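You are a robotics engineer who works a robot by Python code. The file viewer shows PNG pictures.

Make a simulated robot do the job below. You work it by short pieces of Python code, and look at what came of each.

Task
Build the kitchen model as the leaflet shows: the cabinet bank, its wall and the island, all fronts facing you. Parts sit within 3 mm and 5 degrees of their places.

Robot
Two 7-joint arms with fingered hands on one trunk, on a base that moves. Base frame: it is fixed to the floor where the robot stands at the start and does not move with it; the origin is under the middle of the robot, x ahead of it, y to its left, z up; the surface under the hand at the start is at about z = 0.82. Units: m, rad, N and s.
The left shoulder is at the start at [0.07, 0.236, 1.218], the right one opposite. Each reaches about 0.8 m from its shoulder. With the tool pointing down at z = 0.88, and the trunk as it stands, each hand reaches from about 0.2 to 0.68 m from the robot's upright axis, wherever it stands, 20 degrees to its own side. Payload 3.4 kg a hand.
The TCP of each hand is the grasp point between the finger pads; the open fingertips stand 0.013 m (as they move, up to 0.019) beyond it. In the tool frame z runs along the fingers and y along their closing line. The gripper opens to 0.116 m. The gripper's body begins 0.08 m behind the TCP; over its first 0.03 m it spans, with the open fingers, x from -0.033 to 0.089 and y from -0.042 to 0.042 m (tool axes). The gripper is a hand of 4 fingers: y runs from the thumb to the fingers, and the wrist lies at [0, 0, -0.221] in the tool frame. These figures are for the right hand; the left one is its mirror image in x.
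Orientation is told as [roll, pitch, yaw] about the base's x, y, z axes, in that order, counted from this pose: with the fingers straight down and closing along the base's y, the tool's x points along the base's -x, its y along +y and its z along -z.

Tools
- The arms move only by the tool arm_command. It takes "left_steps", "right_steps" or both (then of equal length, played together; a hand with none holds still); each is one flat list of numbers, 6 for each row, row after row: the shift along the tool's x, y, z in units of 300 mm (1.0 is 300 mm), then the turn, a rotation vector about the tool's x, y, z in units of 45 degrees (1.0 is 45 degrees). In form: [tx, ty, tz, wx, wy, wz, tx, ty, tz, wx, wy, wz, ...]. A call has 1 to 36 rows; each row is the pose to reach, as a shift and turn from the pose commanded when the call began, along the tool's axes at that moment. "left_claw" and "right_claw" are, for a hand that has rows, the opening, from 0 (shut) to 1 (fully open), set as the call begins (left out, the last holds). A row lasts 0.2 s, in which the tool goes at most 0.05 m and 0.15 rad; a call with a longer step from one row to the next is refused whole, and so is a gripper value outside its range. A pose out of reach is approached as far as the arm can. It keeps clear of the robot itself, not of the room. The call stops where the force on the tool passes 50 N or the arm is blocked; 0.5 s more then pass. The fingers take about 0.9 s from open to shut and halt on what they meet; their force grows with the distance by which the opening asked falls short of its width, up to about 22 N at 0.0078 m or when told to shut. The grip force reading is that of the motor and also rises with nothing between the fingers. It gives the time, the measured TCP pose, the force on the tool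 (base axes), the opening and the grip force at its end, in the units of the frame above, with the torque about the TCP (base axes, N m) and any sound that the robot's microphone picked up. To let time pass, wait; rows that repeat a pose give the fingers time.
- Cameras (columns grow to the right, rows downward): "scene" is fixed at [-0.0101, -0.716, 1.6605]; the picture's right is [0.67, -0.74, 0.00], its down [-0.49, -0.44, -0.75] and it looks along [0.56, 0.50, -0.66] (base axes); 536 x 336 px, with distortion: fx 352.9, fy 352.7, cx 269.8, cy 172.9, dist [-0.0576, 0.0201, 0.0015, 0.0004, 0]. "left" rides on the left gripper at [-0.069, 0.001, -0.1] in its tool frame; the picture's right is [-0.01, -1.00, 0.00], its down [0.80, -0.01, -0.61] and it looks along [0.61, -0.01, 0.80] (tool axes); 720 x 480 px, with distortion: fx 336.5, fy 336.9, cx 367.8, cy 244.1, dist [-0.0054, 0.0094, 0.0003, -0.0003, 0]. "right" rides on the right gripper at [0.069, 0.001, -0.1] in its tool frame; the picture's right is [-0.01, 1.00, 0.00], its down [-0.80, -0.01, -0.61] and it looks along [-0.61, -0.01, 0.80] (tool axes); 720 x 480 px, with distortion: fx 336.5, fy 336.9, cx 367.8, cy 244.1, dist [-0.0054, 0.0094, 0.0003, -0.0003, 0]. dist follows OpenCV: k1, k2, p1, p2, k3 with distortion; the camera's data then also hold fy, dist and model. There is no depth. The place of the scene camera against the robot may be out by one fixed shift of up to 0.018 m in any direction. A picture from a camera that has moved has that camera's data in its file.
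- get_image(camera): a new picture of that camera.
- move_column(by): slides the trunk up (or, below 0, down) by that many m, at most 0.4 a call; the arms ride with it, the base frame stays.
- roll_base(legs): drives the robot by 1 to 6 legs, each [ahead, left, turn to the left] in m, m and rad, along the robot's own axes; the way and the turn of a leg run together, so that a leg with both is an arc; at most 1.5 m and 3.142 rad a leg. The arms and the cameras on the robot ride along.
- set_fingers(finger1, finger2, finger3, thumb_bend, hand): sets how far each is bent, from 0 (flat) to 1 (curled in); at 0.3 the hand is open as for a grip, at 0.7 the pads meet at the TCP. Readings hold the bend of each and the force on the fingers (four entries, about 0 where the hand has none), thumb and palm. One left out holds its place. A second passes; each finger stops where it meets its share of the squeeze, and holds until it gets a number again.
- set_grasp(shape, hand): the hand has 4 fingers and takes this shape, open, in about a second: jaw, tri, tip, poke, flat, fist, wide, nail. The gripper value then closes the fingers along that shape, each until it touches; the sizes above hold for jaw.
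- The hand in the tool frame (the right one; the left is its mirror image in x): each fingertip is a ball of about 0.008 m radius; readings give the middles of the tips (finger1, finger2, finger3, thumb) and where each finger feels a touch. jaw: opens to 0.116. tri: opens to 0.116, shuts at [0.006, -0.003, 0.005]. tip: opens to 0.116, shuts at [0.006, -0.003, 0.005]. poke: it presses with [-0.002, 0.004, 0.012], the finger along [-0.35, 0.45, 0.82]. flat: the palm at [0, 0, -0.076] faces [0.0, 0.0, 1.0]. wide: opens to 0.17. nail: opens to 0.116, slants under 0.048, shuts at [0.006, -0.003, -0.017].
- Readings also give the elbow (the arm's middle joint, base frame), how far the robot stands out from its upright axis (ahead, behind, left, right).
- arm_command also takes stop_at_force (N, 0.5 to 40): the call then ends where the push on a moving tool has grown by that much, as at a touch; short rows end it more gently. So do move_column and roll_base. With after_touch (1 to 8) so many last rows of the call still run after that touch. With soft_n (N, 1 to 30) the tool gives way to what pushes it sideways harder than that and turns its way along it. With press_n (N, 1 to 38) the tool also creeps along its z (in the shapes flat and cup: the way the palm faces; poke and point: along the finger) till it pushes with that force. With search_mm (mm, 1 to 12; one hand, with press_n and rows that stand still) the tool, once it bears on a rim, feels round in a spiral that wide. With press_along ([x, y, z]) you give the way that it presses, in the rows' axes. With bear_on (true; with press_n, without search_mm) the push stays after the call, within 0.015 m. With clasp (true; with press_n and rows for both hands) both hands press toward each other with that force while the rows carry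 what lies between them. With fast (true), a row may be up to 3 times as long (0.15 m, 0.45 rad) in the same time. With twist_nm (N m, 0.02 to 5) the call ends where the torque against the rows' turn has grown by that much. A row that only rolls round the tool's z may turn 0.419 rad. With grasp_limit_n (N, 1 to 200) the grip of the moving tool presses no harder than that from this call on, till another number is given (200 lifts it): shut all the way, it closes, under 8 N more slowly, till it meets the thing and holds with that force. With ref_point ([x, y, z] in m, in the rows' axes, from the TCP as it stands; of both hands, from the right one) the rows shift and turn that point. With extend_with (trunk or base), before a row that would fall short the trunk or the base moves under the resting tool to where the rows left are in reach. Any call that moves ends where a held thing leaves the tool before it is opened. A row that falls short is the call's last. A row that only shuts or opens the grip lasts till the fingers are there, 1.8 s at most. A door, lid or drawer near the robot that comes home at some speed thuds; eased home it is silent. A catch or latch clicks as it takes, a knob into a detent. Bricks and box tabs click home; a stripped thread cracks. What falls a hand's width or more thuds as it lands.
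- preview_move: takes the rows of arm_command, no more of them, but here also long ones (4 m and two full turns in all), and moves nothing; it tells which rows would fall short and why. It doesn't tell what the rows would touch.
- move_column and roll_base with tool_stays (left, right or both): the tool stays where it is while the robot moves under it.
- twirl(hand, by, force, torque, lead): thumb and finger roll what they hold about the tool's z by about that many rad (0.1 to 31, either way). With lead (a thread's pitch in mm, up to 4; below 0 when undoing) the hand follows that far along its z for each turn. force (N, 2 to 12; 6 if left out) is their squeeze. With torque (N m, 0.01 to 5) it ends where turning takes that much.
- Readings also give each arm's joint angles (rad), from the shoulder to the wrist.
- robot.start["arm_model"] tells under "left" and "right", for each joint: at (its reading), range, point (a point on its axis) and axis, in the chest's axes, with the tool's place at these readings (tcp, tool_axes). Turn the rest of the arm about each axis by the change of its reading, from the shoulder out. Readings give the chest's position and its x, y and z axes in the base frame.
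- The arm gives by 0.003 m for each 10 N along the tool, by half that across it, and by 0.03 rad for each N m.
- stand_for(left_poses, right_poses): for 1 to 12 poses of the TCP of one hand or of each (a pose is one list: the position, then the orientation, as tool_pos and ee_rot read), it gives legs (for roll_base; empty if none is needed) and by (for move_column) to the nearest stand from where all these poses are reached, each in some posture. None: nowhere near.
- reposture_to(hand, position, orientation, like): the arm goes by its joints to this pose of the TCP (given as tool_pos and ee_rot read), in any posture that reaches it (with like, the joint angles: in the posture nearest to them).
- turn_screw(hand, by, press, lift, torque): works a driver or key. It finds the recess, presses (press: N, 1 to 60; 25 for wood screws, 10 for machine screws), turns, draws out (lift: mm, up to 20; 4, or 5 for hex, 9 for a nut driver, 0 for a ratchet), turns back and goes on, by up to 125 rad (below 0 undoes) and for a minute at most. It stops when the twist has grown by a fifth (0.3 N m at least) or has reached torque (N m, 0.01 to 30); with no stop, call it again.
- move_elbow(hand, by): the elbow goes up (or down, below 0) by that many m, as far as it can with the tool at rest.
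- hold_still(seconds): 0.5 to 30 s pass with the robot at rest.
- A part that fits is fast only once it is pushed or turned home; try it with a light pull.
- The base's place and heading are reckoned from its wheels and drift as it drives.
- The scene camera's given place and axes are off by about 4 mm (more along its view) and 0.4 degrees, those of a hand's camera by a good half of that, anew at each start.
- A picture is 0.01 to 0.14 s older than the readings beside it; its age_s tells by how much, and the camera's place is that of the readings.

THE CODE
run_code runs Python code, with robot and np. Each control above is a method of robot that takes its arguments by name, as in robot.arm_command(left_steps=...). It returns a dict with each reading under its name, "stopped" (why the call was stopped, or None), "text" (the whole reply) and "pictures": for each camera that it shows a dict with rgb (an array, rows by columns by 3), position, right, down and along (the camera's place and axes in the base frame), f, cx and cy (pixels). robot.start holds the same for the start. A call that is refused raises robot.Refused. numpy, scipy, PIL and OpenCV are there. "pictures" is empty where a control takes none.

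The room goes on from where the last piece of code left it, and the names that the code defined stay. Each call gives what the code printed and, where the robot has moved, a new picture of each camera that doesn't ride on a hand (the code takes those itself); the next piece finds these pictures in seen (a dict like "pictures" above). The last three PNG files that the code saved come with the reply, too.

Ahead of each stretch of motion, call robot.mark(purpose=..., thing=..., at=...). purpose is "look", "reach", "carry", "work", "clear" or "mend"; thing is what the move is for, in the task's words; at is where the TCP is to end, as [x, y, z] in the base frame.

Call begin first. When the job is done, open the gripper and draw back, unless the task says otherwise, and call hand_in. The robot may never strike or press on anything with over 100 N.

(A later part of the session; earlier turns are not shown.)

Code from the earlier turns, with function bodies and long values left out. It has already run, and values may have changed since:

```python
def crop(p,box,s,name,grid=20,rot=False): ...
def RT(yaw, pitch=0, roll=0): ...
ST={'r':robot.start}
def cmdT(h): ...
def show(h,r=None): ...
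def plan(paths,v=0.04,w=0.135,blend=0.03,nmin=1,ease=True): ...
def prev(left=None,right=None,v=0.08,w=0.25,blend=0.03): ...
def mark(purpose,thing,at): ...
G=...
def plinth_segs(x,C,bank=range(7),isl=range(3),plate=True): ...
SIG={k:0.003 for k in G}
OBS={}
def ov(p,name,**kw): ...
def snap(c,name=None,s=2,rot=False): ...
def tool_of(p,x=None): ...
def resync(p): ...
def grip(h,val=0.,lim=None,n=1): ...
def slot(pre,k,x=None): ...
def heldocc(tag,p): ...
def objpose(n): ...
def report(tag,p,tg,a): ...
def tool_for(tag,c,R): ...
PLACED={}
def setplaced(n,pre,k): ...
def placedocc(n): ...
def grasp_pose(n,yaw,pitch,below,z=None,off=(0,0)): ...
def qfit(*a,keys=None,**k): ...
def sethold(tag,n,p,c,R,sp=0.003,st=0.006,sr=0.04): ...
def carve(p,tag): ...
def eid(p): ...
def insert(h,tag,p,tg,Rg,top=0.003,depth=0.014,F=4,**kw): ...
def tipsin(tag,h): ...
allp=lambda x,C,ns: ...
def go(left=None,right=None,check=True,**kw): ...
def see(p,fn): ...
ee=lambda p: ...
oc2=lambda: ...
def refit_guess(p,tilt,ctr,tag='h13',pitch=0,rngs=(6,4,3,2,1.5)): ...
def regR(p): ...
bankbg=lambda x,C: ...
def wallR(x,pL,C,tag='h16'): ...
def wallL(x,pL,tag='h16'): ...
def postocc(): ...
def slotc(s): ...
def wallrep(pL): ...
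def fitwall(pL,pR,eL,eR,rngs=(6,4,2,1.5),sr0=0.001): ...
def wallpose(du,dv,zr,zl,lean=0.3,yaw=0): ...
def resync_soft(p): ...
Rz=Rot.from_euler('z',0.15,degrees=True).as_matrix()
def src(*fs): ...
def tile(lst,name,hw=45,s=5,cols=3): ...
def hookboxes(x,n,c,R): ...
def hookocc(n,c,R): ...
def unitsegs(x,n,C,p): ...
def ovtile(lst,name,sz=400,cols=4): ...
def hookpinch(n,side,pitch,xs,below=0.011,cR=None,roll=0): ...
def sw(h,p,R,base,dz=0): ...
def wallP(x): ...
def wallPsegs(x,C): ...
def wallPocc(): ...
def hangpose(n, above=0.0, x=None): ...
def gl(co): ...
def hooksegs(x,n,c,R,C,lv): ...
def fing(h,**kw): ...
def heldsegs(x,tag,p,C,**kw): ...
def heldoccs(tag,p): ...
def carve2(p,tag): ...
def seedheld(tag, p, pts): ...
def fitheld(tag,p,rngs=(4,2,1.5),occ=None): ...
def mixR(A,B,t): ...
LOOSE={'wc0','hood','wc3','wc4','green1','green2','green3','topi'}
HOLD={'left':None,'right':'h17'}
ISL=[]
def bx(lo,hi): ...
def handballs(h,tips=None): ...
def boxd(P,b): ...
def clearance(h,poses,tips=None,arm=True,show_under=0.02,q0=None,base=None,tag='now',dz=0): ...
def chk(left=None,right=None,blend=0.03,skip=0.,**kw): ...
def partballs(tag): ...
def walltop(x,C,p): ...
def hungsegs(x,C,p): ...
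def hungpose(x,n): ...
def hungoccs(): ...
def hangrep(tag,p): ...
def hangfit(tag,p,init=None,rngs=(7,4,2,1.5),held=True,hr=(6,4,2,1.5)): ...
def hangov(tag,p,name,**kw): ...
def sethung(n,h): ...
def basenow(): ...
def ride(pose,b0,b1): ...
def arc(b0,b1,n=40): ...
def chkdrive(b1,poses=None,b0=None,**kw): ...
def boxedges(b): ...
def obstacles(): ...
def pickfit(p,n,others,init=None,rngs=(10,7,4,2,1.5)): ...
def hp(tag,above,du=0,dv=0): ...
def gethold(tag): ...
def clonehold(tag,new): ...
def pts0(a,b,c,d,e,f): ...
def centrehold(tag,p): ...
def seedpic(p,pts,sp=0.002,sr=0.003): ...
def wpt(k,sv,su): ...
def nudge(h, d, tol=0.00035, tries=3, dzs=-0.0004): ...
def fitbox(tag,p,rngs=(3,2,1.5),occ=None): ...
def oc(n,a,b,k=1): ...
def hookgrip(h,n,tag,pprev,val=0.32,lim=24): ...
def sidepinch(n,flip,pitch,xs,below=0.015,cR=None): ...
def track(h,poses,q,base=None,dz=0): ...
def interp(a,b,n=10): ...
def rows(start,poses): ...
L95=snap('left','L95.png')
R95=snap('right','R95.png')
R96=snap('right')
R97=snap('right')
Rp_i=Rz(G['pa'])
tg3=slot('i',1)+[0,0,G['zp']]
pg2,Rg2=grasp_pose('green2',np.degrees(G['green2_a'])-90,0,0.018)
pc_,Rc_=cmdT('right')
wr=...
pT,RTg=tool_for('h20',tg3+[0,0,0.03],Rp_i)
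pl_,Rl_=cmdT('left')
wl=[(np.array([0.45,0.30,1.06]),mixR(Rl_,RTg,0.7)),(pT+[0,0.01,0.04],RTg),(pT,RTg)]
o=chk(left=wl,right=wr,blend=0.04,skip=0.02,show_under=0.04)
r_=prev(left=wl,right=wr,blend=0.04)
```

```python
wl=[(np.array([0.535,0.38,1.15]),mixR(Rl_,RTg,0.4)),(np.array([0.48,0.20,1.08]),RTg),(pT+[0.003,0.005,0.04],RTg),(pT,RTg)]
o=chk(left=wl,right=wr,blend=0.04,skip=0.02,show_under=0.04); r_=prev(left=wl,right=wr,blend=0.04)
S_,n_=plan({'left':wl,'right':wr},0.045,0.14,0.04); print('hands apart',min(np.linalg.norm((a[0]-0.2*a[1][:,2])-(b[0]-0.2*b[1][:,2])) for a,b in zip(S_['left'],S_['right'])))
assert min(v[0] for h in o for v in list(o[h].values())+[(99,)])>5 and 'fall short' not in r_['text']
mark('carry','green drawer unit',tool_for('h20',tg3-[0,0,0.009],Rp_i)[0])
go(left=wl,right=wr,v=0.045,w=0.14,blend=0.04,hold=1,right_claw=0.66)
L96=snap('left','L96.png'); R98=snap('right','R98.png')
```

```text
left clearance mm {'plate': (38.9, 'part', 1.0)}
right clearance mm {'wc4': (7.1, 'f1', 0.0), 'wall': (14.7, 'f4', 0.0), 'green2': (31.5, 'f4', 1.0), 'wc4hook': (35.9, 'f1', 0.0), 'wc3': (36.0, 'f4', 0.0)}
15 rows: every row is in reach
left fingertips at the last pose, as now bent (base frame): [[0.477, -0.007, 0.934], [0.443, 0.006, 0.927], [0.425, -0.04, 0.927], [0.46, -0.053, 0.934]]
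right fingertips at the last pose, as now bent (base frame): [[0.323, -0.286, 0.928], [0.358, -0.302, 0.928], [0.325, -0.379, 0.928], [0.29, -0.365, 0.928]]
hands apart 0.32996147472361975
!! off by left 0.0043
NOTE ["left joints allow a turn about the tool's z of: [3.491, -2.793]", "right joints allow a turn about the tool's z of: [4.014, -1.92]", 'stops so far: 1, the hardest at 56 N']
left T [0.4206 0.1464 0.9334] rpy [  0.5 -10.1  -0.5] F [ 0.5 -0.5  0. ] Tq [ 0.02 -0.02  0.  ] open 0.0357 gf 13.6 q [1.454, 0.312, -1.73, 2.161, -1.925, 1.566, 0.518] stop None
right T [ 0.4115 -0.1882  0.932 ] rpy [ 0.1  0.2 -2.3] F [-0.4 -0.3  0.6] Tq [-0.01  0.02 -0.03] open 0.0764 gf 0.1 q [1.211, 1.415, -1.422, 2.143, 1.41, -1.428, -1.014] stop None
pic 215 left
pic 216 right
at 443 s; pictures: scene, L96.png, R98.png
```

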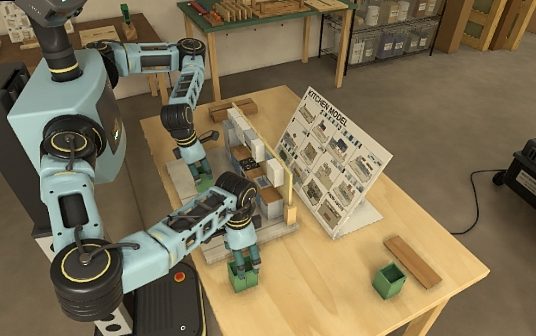

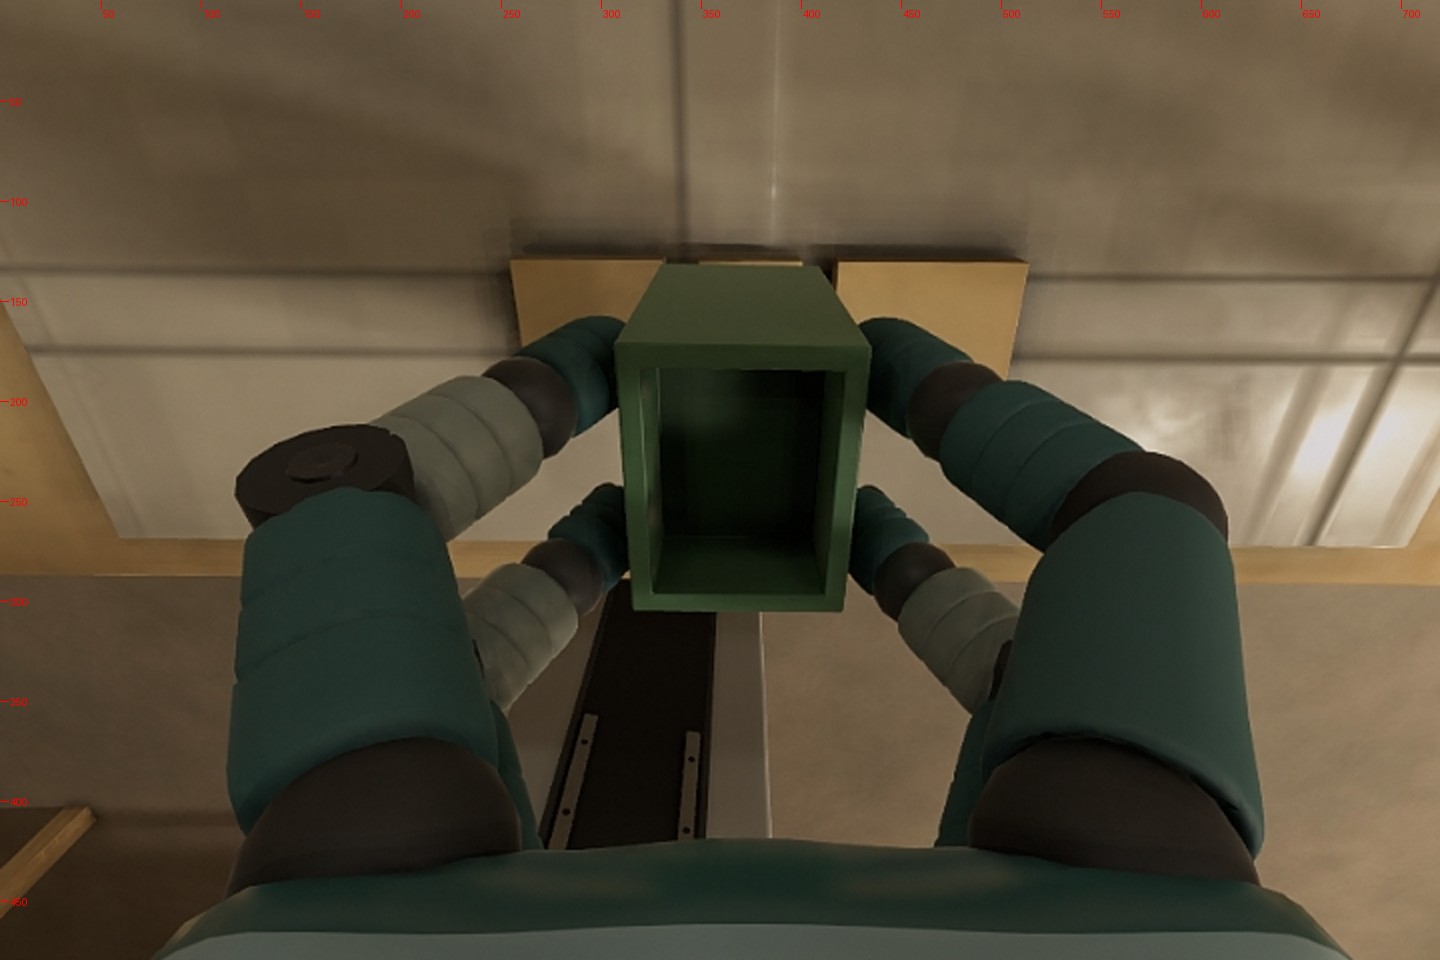

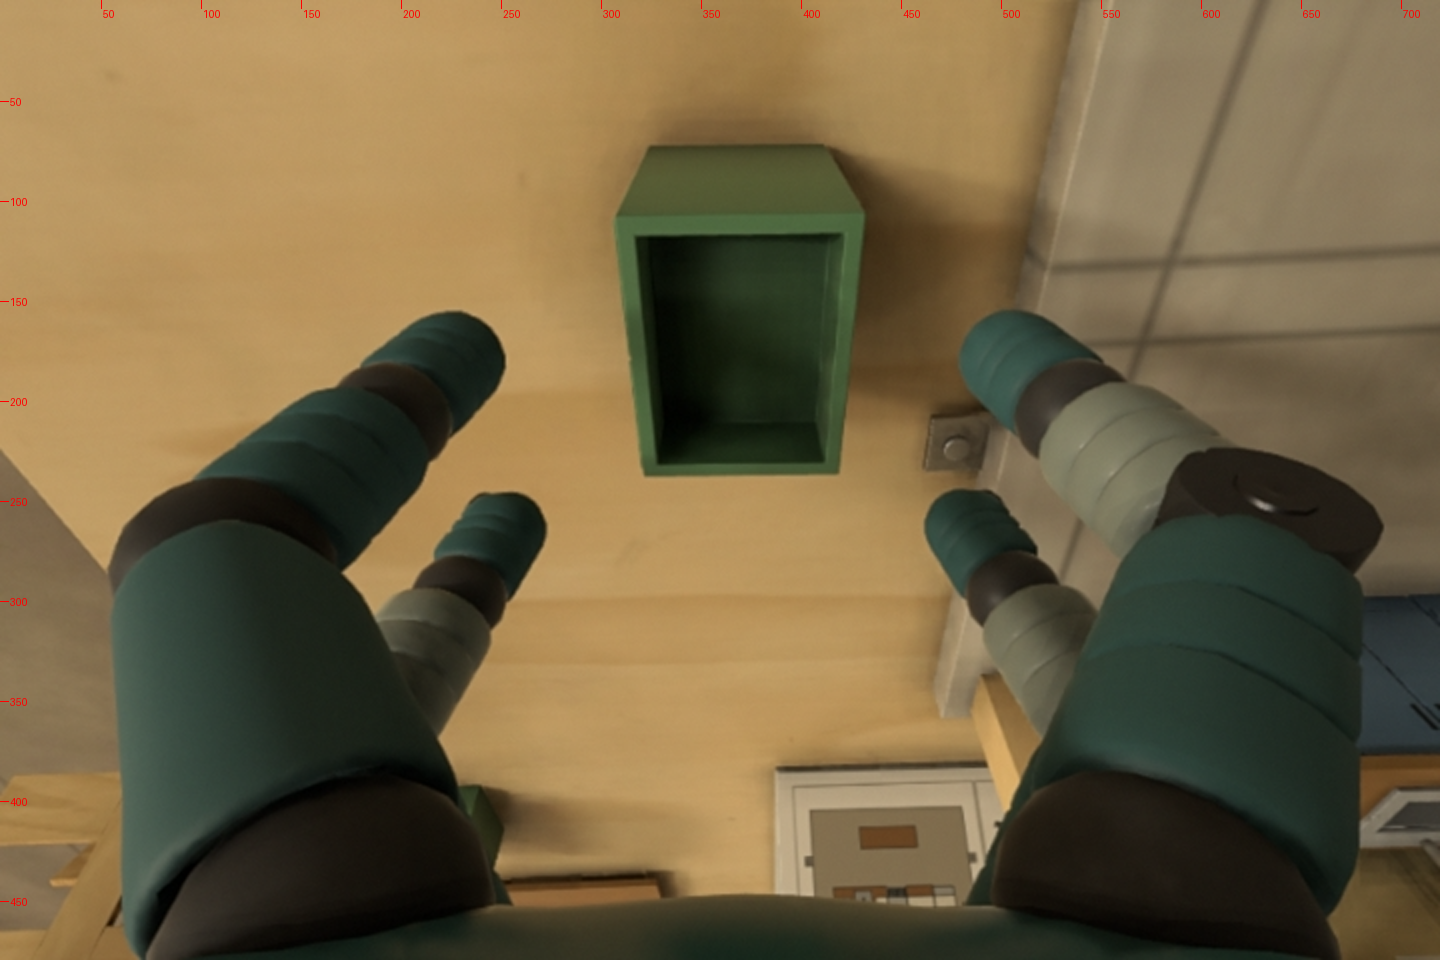

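```python
ibg=lambda x,C:plinth_segs(x,C,[],[k for k in range(3) if ('i',k) not in PLACED.values()])+allp(x,C,ISL)
iocc=lambda:[placedocc(n) for n in ISL]
def islfit(tag,p,tg,bg=None,init=None,held=True,rngs=(8,5,3,2,1.5),hr=(4,2,1.5)):
    see(p,lambda x,C:[])
    if init is not None:
        for i in range(6): G[eid(p)+str(i)]=init[i]
    for i in range(3): SIG[eid(p)+str(i)]=0.002; SIG[eid(p)+str(i+3)]=0.002
    if held: fitbox(tag,p,rngs=hr,occ=iocc)
    else: carve(p,tag)
    bg=bg or ibg
    OBS[p['id']]=(p,bg); p['occ']=lambda:[heldocc(tag,p)]+iocc()+oc2()+hungoccs()
    qfit([p['id']],free=[eid(p)],rngs=rngs); print('e',np.round(ee(p),4)); report(tag,p,tg,G['pa'])
islfit('h20',L96,tg3); hangov('h20',L96,'a.png',box=(230,100,540,330),s=4)
pickfit(R98,'green2',[]); qfit([R98['id']],free=['green2_u','green2_v','green2_a'],rngs=(3,2,1.5),keys=['green']); ov(R98,'b.png',box=(250,40,500,270),s=4)
```

```text
n 256 med px 0.19 h20_p0=0.0092(0.1) h20_r0=0.0008(2.0) h20_p1=0.0000(0.1) h20_r1=0.0012(1.1) h20_p2=0.0558(0.1) h20_r2=-0.0016(2.4)
edge res [0.1, -0.4, 0.2, -0.5, 0.0, 0.1, 0.1, 0.8, 1.8, -0.2, 0.1]
n 78 med px 0.07
e [ 0.      0.0005  0.0006  0.0001  0.0002 -0.0006]
part bottom [0.4223 0.1459 0.8771] minus target [-1.   2.8 29.2] rot [ 0.35 -0.09 -0.38]
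n 300 med px 0.15
e [-0.0012, 0.0003, 0.0, -0.0005, 0.0008, -0.0002]
n 300 med px 0.13 green2_u=0.4114(0.0) green2_v=-0.1871(0.0) green2_a=87.83deg(0.10)
at 443 s; pictures: a.png, b.png
```

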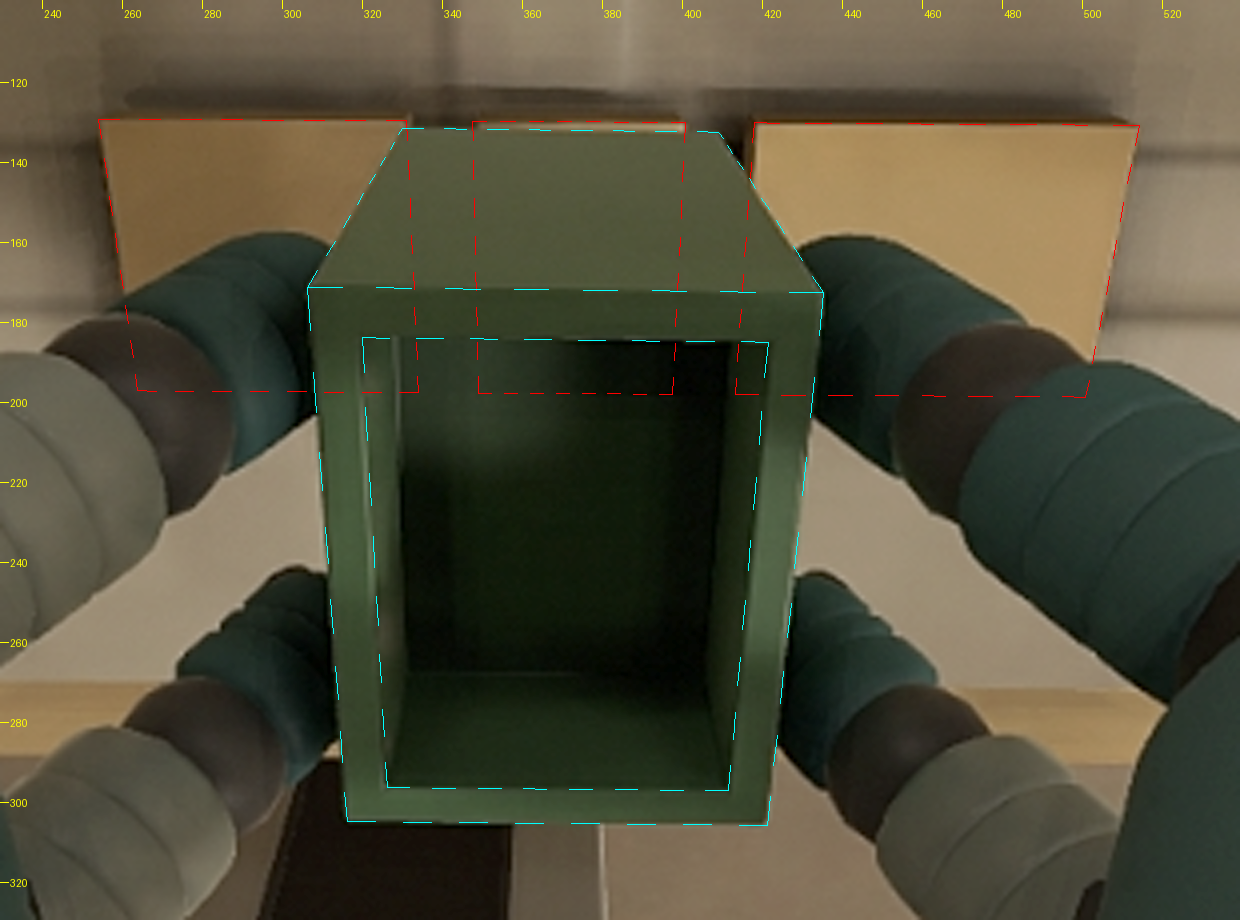

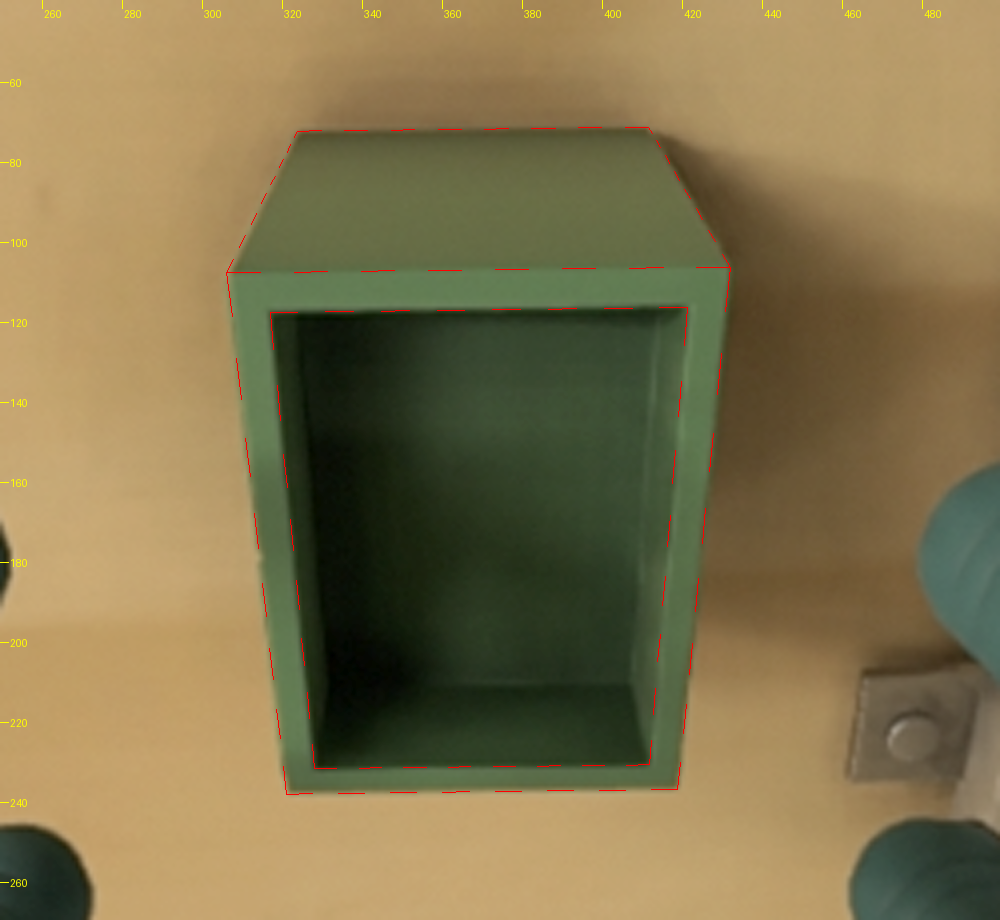

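```python
resync(L96); resync(R98)
pg2,Rg2=grasp_pose('green2',np.degrees(G['green2_a'])-90,0,0.018)
go(left=[tool_for('h20',tg3+[0,0,0.016],Rp_i),tool_for('h20',tg3+[0,0,0.0035],Rp_i)],right=[(pg2,Rg2)],v=0.018,blend=0.005,hold=1,right_claw=0.6)
L97=snap('left'); islfit('h20',L97,tg3,init=ee(L96),rngs=(5,3,2,1.5)); hangov('h20',L97,'a.png',box=(210,100,560,330),s=4)
R99=snap('right'); pickfit(R99,'green2',[],init=ee(R98),rngs=(8,5,3,2,1.5)); t_,Rt_=tool_of(R99); print('right minus wanted',((t_-pg2)*1000).round(1))
```

```text
tool by camera [0.4216 0.1454 0.9336] [  0.45 -10.16  -0.41]
tool by camera [ 0.4118 -0.1897  0.933 ] [ 0.03  0.1  -2.48]
NOTE ["left joints allow a turn about the tool's z of: [3.665, -2.793]", "right joints allow a turn about the tool's z of: [4.014, -1.92]", 'stops so far: 1, the hardest at 56 N']
left T [0.4239 0.145  0.9092] rpy [ 0.1 -9.9 -0.1] F [ 0.1  0.3 -0.7] Tq [ 0.03 -0.01 -0.01] open 0.0357 gf 14.1 q [1.414, 0.307, -1.78, 2.126, -1.988, 1.522, 0.518] stop None
right T [ 0.4124 -0.1846  0.8793] rpy [-0.1  0.1 -2. ] F [ 0.2  0.6 -0.5] Tq [-0.01 -0.01 -0.01] open 0.07 gf 0.1 q [1.189, 1.363, -1.569, 2.086, 1.309, -1.286, -0.998] stop None
pic 217 left
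n 304 med px 0.19 h20_p0=0.0091(0.1) h20_r0=0.0028(1.9) h20_p1=0.0002(0.1) h20_r1=0.0019(0.9) h20_p2=0.0556(0.1) h20_r2=-0.0055(2.0)
edge res [-0.1, -0.2, 0.0, -0.3, 0.3, 0.1, -0.0, 0.8, -0.0, -0.1, 0.1]
n 76 med px 0.13
e [ 0.0012  0.0006  0.0007  0.0002 -0.0004  0.0003]
part bottom [0.4238 0.1441 0.8525] minus target [0.6 1.  4.6] rot [ 0.16  0.15 -0.13]
pic 218 right
n 322 med px 0.13
e [-0.0009, 0.0003, -0.0001, -0.0007, 0.0003, -0.0002]
right minus wanted [0.4 0.2 0.8]
at 444 s; pictures: scene, a.png
```

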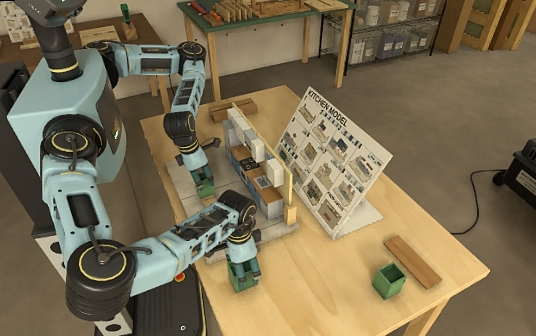

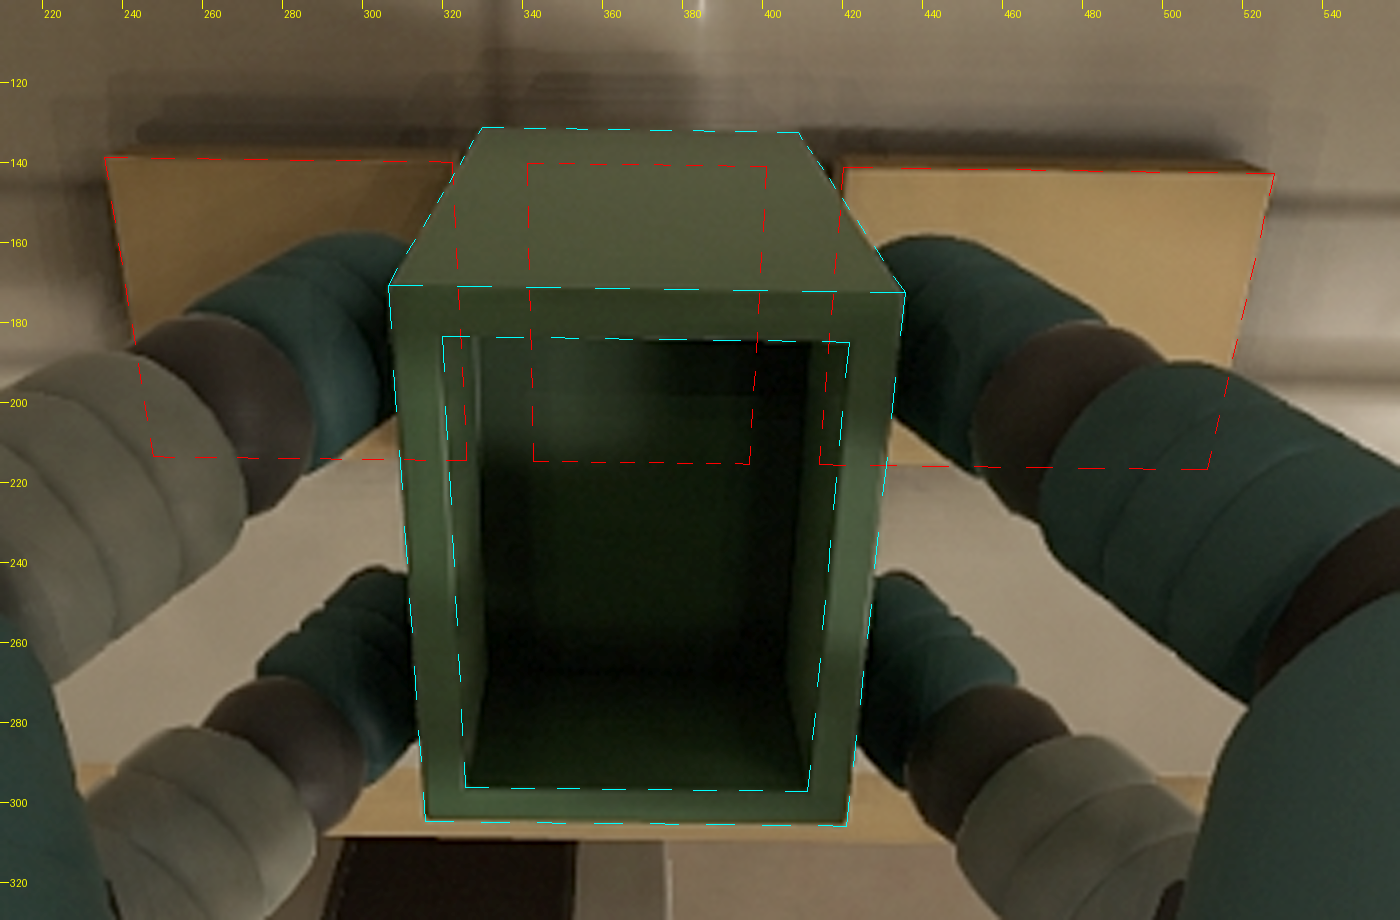

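```python
insert('left','h20',L97,tg3,Rp_i,top=0.002,depth=0.014,F=4)
L98=snap('left'); islfit('h20',L98,tg3,init=ee(L97),rngs=(5,3,2,1.5)); hangov('h20',L98,'a.png',box=(210,100,560,330),s=4)
```

```text
tool by camera [0.4232 0.1438 0.9088] [ 0.15 -9.96  0.12]
STOPPED stopped in row 8 (left hand): the force on the tool changed by as much as was asked; the commanded pose now lies on the row's line, as far along as the tool got
NOTE ["left joints allow a turn about the tool's z of: [3.665, -2.967]", 'stops so far: 1, the hardest at 56 N', "stopped in row 8 (left hand): the force on the tool changed by as much as was asked; the commanded pose now lies on the row's line, as far along as the tool got"]
left T [0.4213 0.1432 0.8952] rpy [  0.  -10.1   0.1] F [-0.4  0.1  0.1] Tq [ 0.01 -0.01  0.  ] open 0.0357 gf 14.3 q [1.393, 0.3, -1.81, 2.112, -2.03, 1.501, 0.525] stop stopped in row 8 (left hand): the force on the tool changed by as much as was asked; the commanded pose now lies on the row's line, as far along as the tool got
part bottom by reading minus target [-1.2  0.3 -9. ]
pic 219 left
n 299 med px 0.24 h20_p0=0.0095(0.1) h20_r0=0.0050(2.0) h20_p1=0.0002(0.1) h20_r1=0.0082(1.2) h20_p2=0.0554(0.1) h20_r2=-0.0071(2.1)
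edge res [-0.0, -0.2, -0.0, -0.3, 0.4, 0.1, -0.1, 0.8, -1.2, -0.0, -0.0]
n 106 med px 0.18
e [ 0.0008  0.0012 -0.      0.0006 -0.0001  0.0004]
part bottom [0.4232 0.1431 0.8395] minus target [-0.1 -0.  -8.4] rot [ 0.07  0.23 -0.18]
at 446 s; pictures: scene, a.png
```

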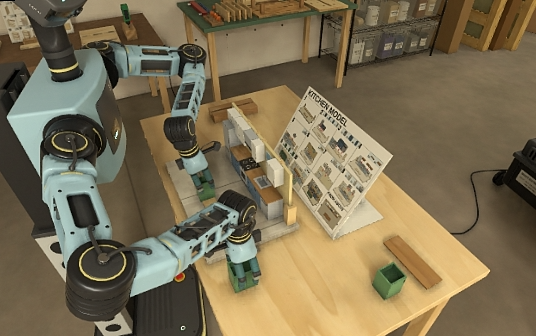

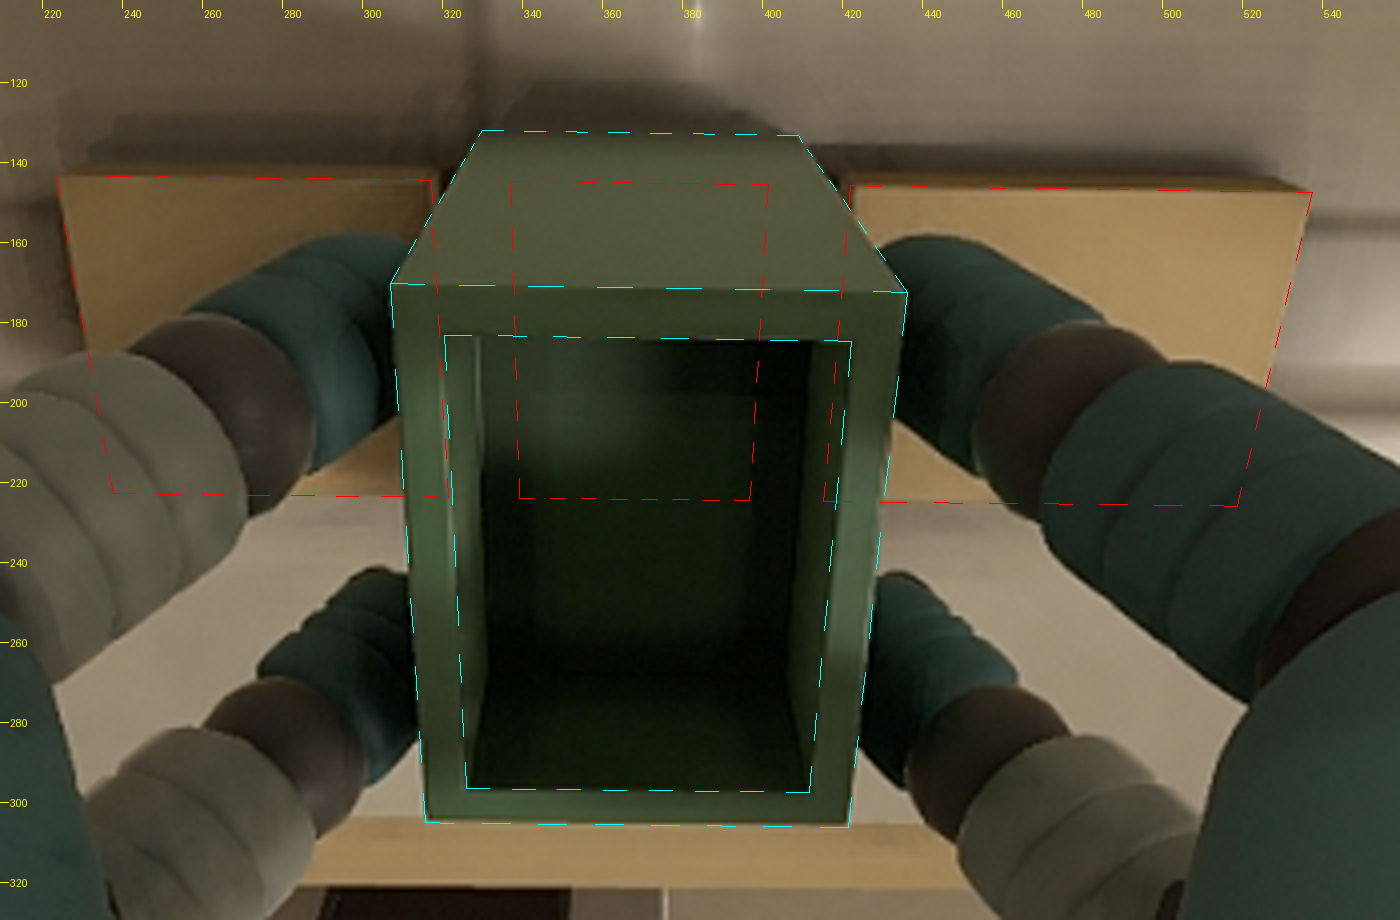

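```python
mark('reach','wide green island cabinet',pg2)
r=robot.arm_command(left_steps=[0.]*6,right_steps=[0.]*6,left_claw=0.53,right_claw=0.34,grasp_limit_n=14); ST['r']=r; show('left'); show('right'); print(r['right_finger forces'],r['left_fingertips'])
setplaced('green3','i',1); ISL.append('green3'); HOLD['left']=None
R100=snap('right'); see(R100,lambda x,C:[])
for i in range(6): G[eid(R100)+str(i)]=ee(R99)[i]
sethold('h23','green2',R100,*objpose('green2')); f=np.array(r['right_fingertips']); G['h23_p1']=float(f[:,1].mean())
fitbox('h23',R100,rngs=(6,4,2,1.5)); report('h23',R100,objpose('green2')[0],G['green2_a']); tipsin('h23','right'); ov(R100,'a.png',box=(200,60,550,350),s=3)
HOLD['right']='h23'; LOOSE.discard('green2')
resync(R100); tg2=slot('i',2)+[0,0,G['zp']]
pT,RTg=tool_for('h23',tg2+[0,-0.005,0.025],Rp_i); p_,Rq=cmdT('right'); pl_,Rl_=cmdT('left')
wr=[(p_+[0,0,0.07],Rq),(np.array([0.43,-0.06,0.97]),mixR(Rq,RTg,0.7)),(pT+[0,-0.035,0.015],RTg),(pT,RTg)]
wl=[(pl_+[0,0,0.07],Rl_),(np.array([0.48,0.22,1.07]),RT(10,-5)),(np.array([0.535,0.38,1.13]),RT(35,5)),(np.array([0.51,0.50,1.11]),RT(58,15))]
o=chk(left=wl,right=wr,blend=0.04,skip=0.02,show_under=0.04); r_=prev(left=wl,right=wr,blend=0.04)
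def apart(wl,wr,blend=0.04):
    S_,n_=plan({'left':wl,'right':wr},0.02,0.07,blend); BL=handballs('left'); BR=handballs('right'); m=9
    PL=np.array([b[1] for b in BL]); PR=np.array([b[1] for b in BR]); rr=np.array([b[2] for b in BL])[:,None]+np.array([b[2] for b in BR])[None]
    for a,b in zip(S_['left'],S_['right']): m=min(m,(np.linalg.norm((a[0]+PL@a[1].T)[:,None]-(b[0]+PR@b[1].T)[None],axis=2)-rr).min())
    print('hands apart',round(m,3))
apart(wl,wr)
```

```text
left T [0.4211 0.1426 0.8948] rpy [  0.  -10.3   0.1] F [-0.1  0.6  0.7] Tq [-0.03 -0.    0.02] open 0.0602 gf 0.1 q [1.391, 0.297, -1.81, 2.108, -2.032, 1.503, 0.527] stop None
right T [ 0.4122 -0.1846  0.8792] rpy [ 0.1 -0.1 -2. ] F [0.5 0.1 0.1] Tq [-0.    0.01 -0.02] open 0.0449 gf 14.1 q [1.189, 1.365, -1.571, 2.087, 1.309, -1.285, -0.998] stop None
[11.9, 12.1, 11.0, 0.0, 13.1, 0.1] [[-0.0196, 0.038, 0.0043], [0.0194, 0.0379, 0.0034], [0.0188, -0.0377, 0.0042], [-0.0194, -0.0388, 0.0044]]
pic 220 right
n 244 med px 0.12 h23_p0=0.0004(0.1) h23_r0=-0.0005(0.8) h23_p1=0.0011(0.3) h23_r1=0.0084(4.5) h23_p2=0.0579(0.1) h23_r2=-0.0247(1.8)
edge res [0.3, 0.0, 0.5, -0.0, -0.1, -0.4, -0.2, 0.1, 0.1, -0.5, -1.4]
part bottom [ 0.4113 -0.1858  0.8215] minus target [-0.1  1.3  0.7] rot [-0.04  0.48 -1.41]
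tips in part [[28.8, 19.1, 54.3], [28.9, -19.2, 53.3], [-30.5, -20.1, 53.8], [-31.0, 17.8, 53.5]]
tool by camera [ 0.4117 -0.1868  0.8794] [-0.02 -0.01 -1.99]
left clearance mm {'green3': (9.9, 'f3', 0.0)}
right clearance mm {'green3': (6.4, 'part', 1.0), 'table': (10.2, 'part', 0.0), 'plate': (33.9, 'part', 1.0)}
9 rows: every row is in reach
left fingertips at the last pose, as now bent (base frame): [[0.649, 0.318, 1.1], [0.62, 0.296, 1.11], [0.666, 0.236, 1.11], [0.696, 0.257, 1.1]]
right fingertips at the last pose, as now bent (base frame): [[0.466, -0.071, 0.926], [0.452, -0.107, 0.926], [0.396, -0.087, 0.926], [0.409, -0.052, 0.926]]
hands apart 0.19
at 448 s; pictures: scene, a.png
```

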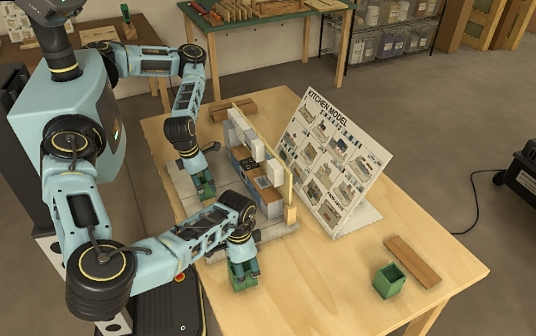

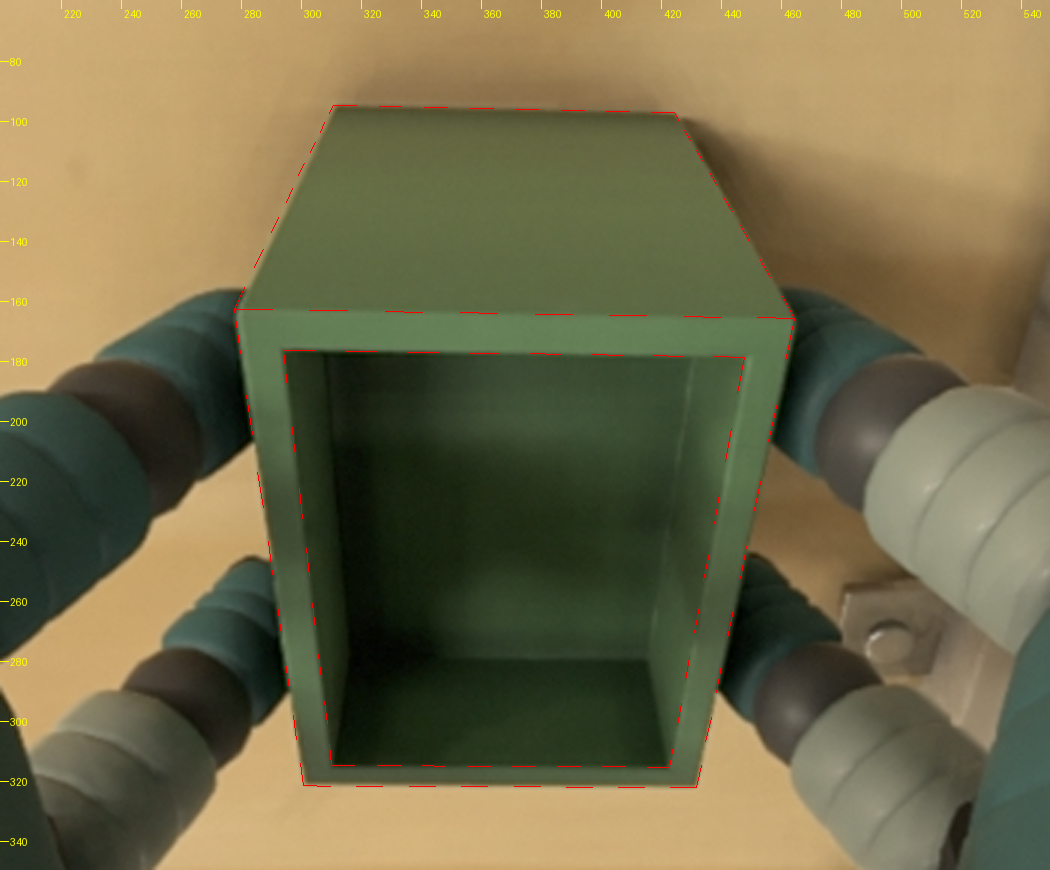

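```python
pT,RTg=tool_for('h23',tg2+[0,-0.008,0.022],Rp_i)
wr=[(p_+[0,0,0.07],Rq),(np.array([0.43,-0.06,0.97]),mixR(Rq,RTg,0.7)),(pT+[0,-0.035,0.015],RTg),(pT,RTg)]
mark('carry','wide green island cabinet',tool_for('h23',tg2-[0,0,0.009],Rp_i)[0])
go(left=wl,right=wr,v=0.04,w=0.13,blend=0.04,hold=1)
R101=snap('right','R101.png'); L99=snap('left','L99.png')
islfit('h23',R101,tg2,init=ee(R99)); hangov('h23',R101,'a.png',box=(150,0,620,350),s=3)
```

```text
NOTE ["left joints allow a turn about the tool's z of: [3.142, -2.793]", "right joints allow a turn about the tool's z of: [1.745, -4.363]", 'stops so far: 1, the hardest at 56 N']
left T [0.5077 0.5032 1.1095] rpy [-0.1 15.1 58.1] F [ 0.3  0.2 -1.2] Tq [ 0.01 -0.02 -0.01] open 0.0604 gf 0.1 q [1.541, 1.709, -1.22, 2.077, -1.134, 1.82, 0.129] stop None
right T [0.4211 0.0819 0.9281] rpy [  0.4   0.3 -88.6] F [ 0.1 -0.7 -0.6] Tq [-0.03 -0.01 -0.02] open 0.0449 gf 14.1 q [1.234, 0.583, -1.525, 2.169, 1.251, -1.607, 1.326] stop None
pic 221 right
pic 222 left
n 296 med px 0.27 h23_p0=0.0002(0.1) h23_r0=0.0024(1.2) h23_p1=0.0013(0.1) h23_r1=0.0074(1.6) h23_p2=0.0580(0.1) h23_r2=-0.0302(1.6)
edge res [0.2, 0.3, 0.4, -0.9, -0.4, -0.5, -0.4, 0.0, None, 0.1, -0.1]
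n 138 med px 0.25
e [ 0.0002  0.0003  0.0012  0.0002 -0.0001 -0.0003]
part bottom [0.4223 0.0823 0.8696] minus target [-0.9 -8.5 21.7] rot [ 0.27 -0.08 -0.41]
at 452 s; pictures: scene, R101.png, L99.png, a.png
```

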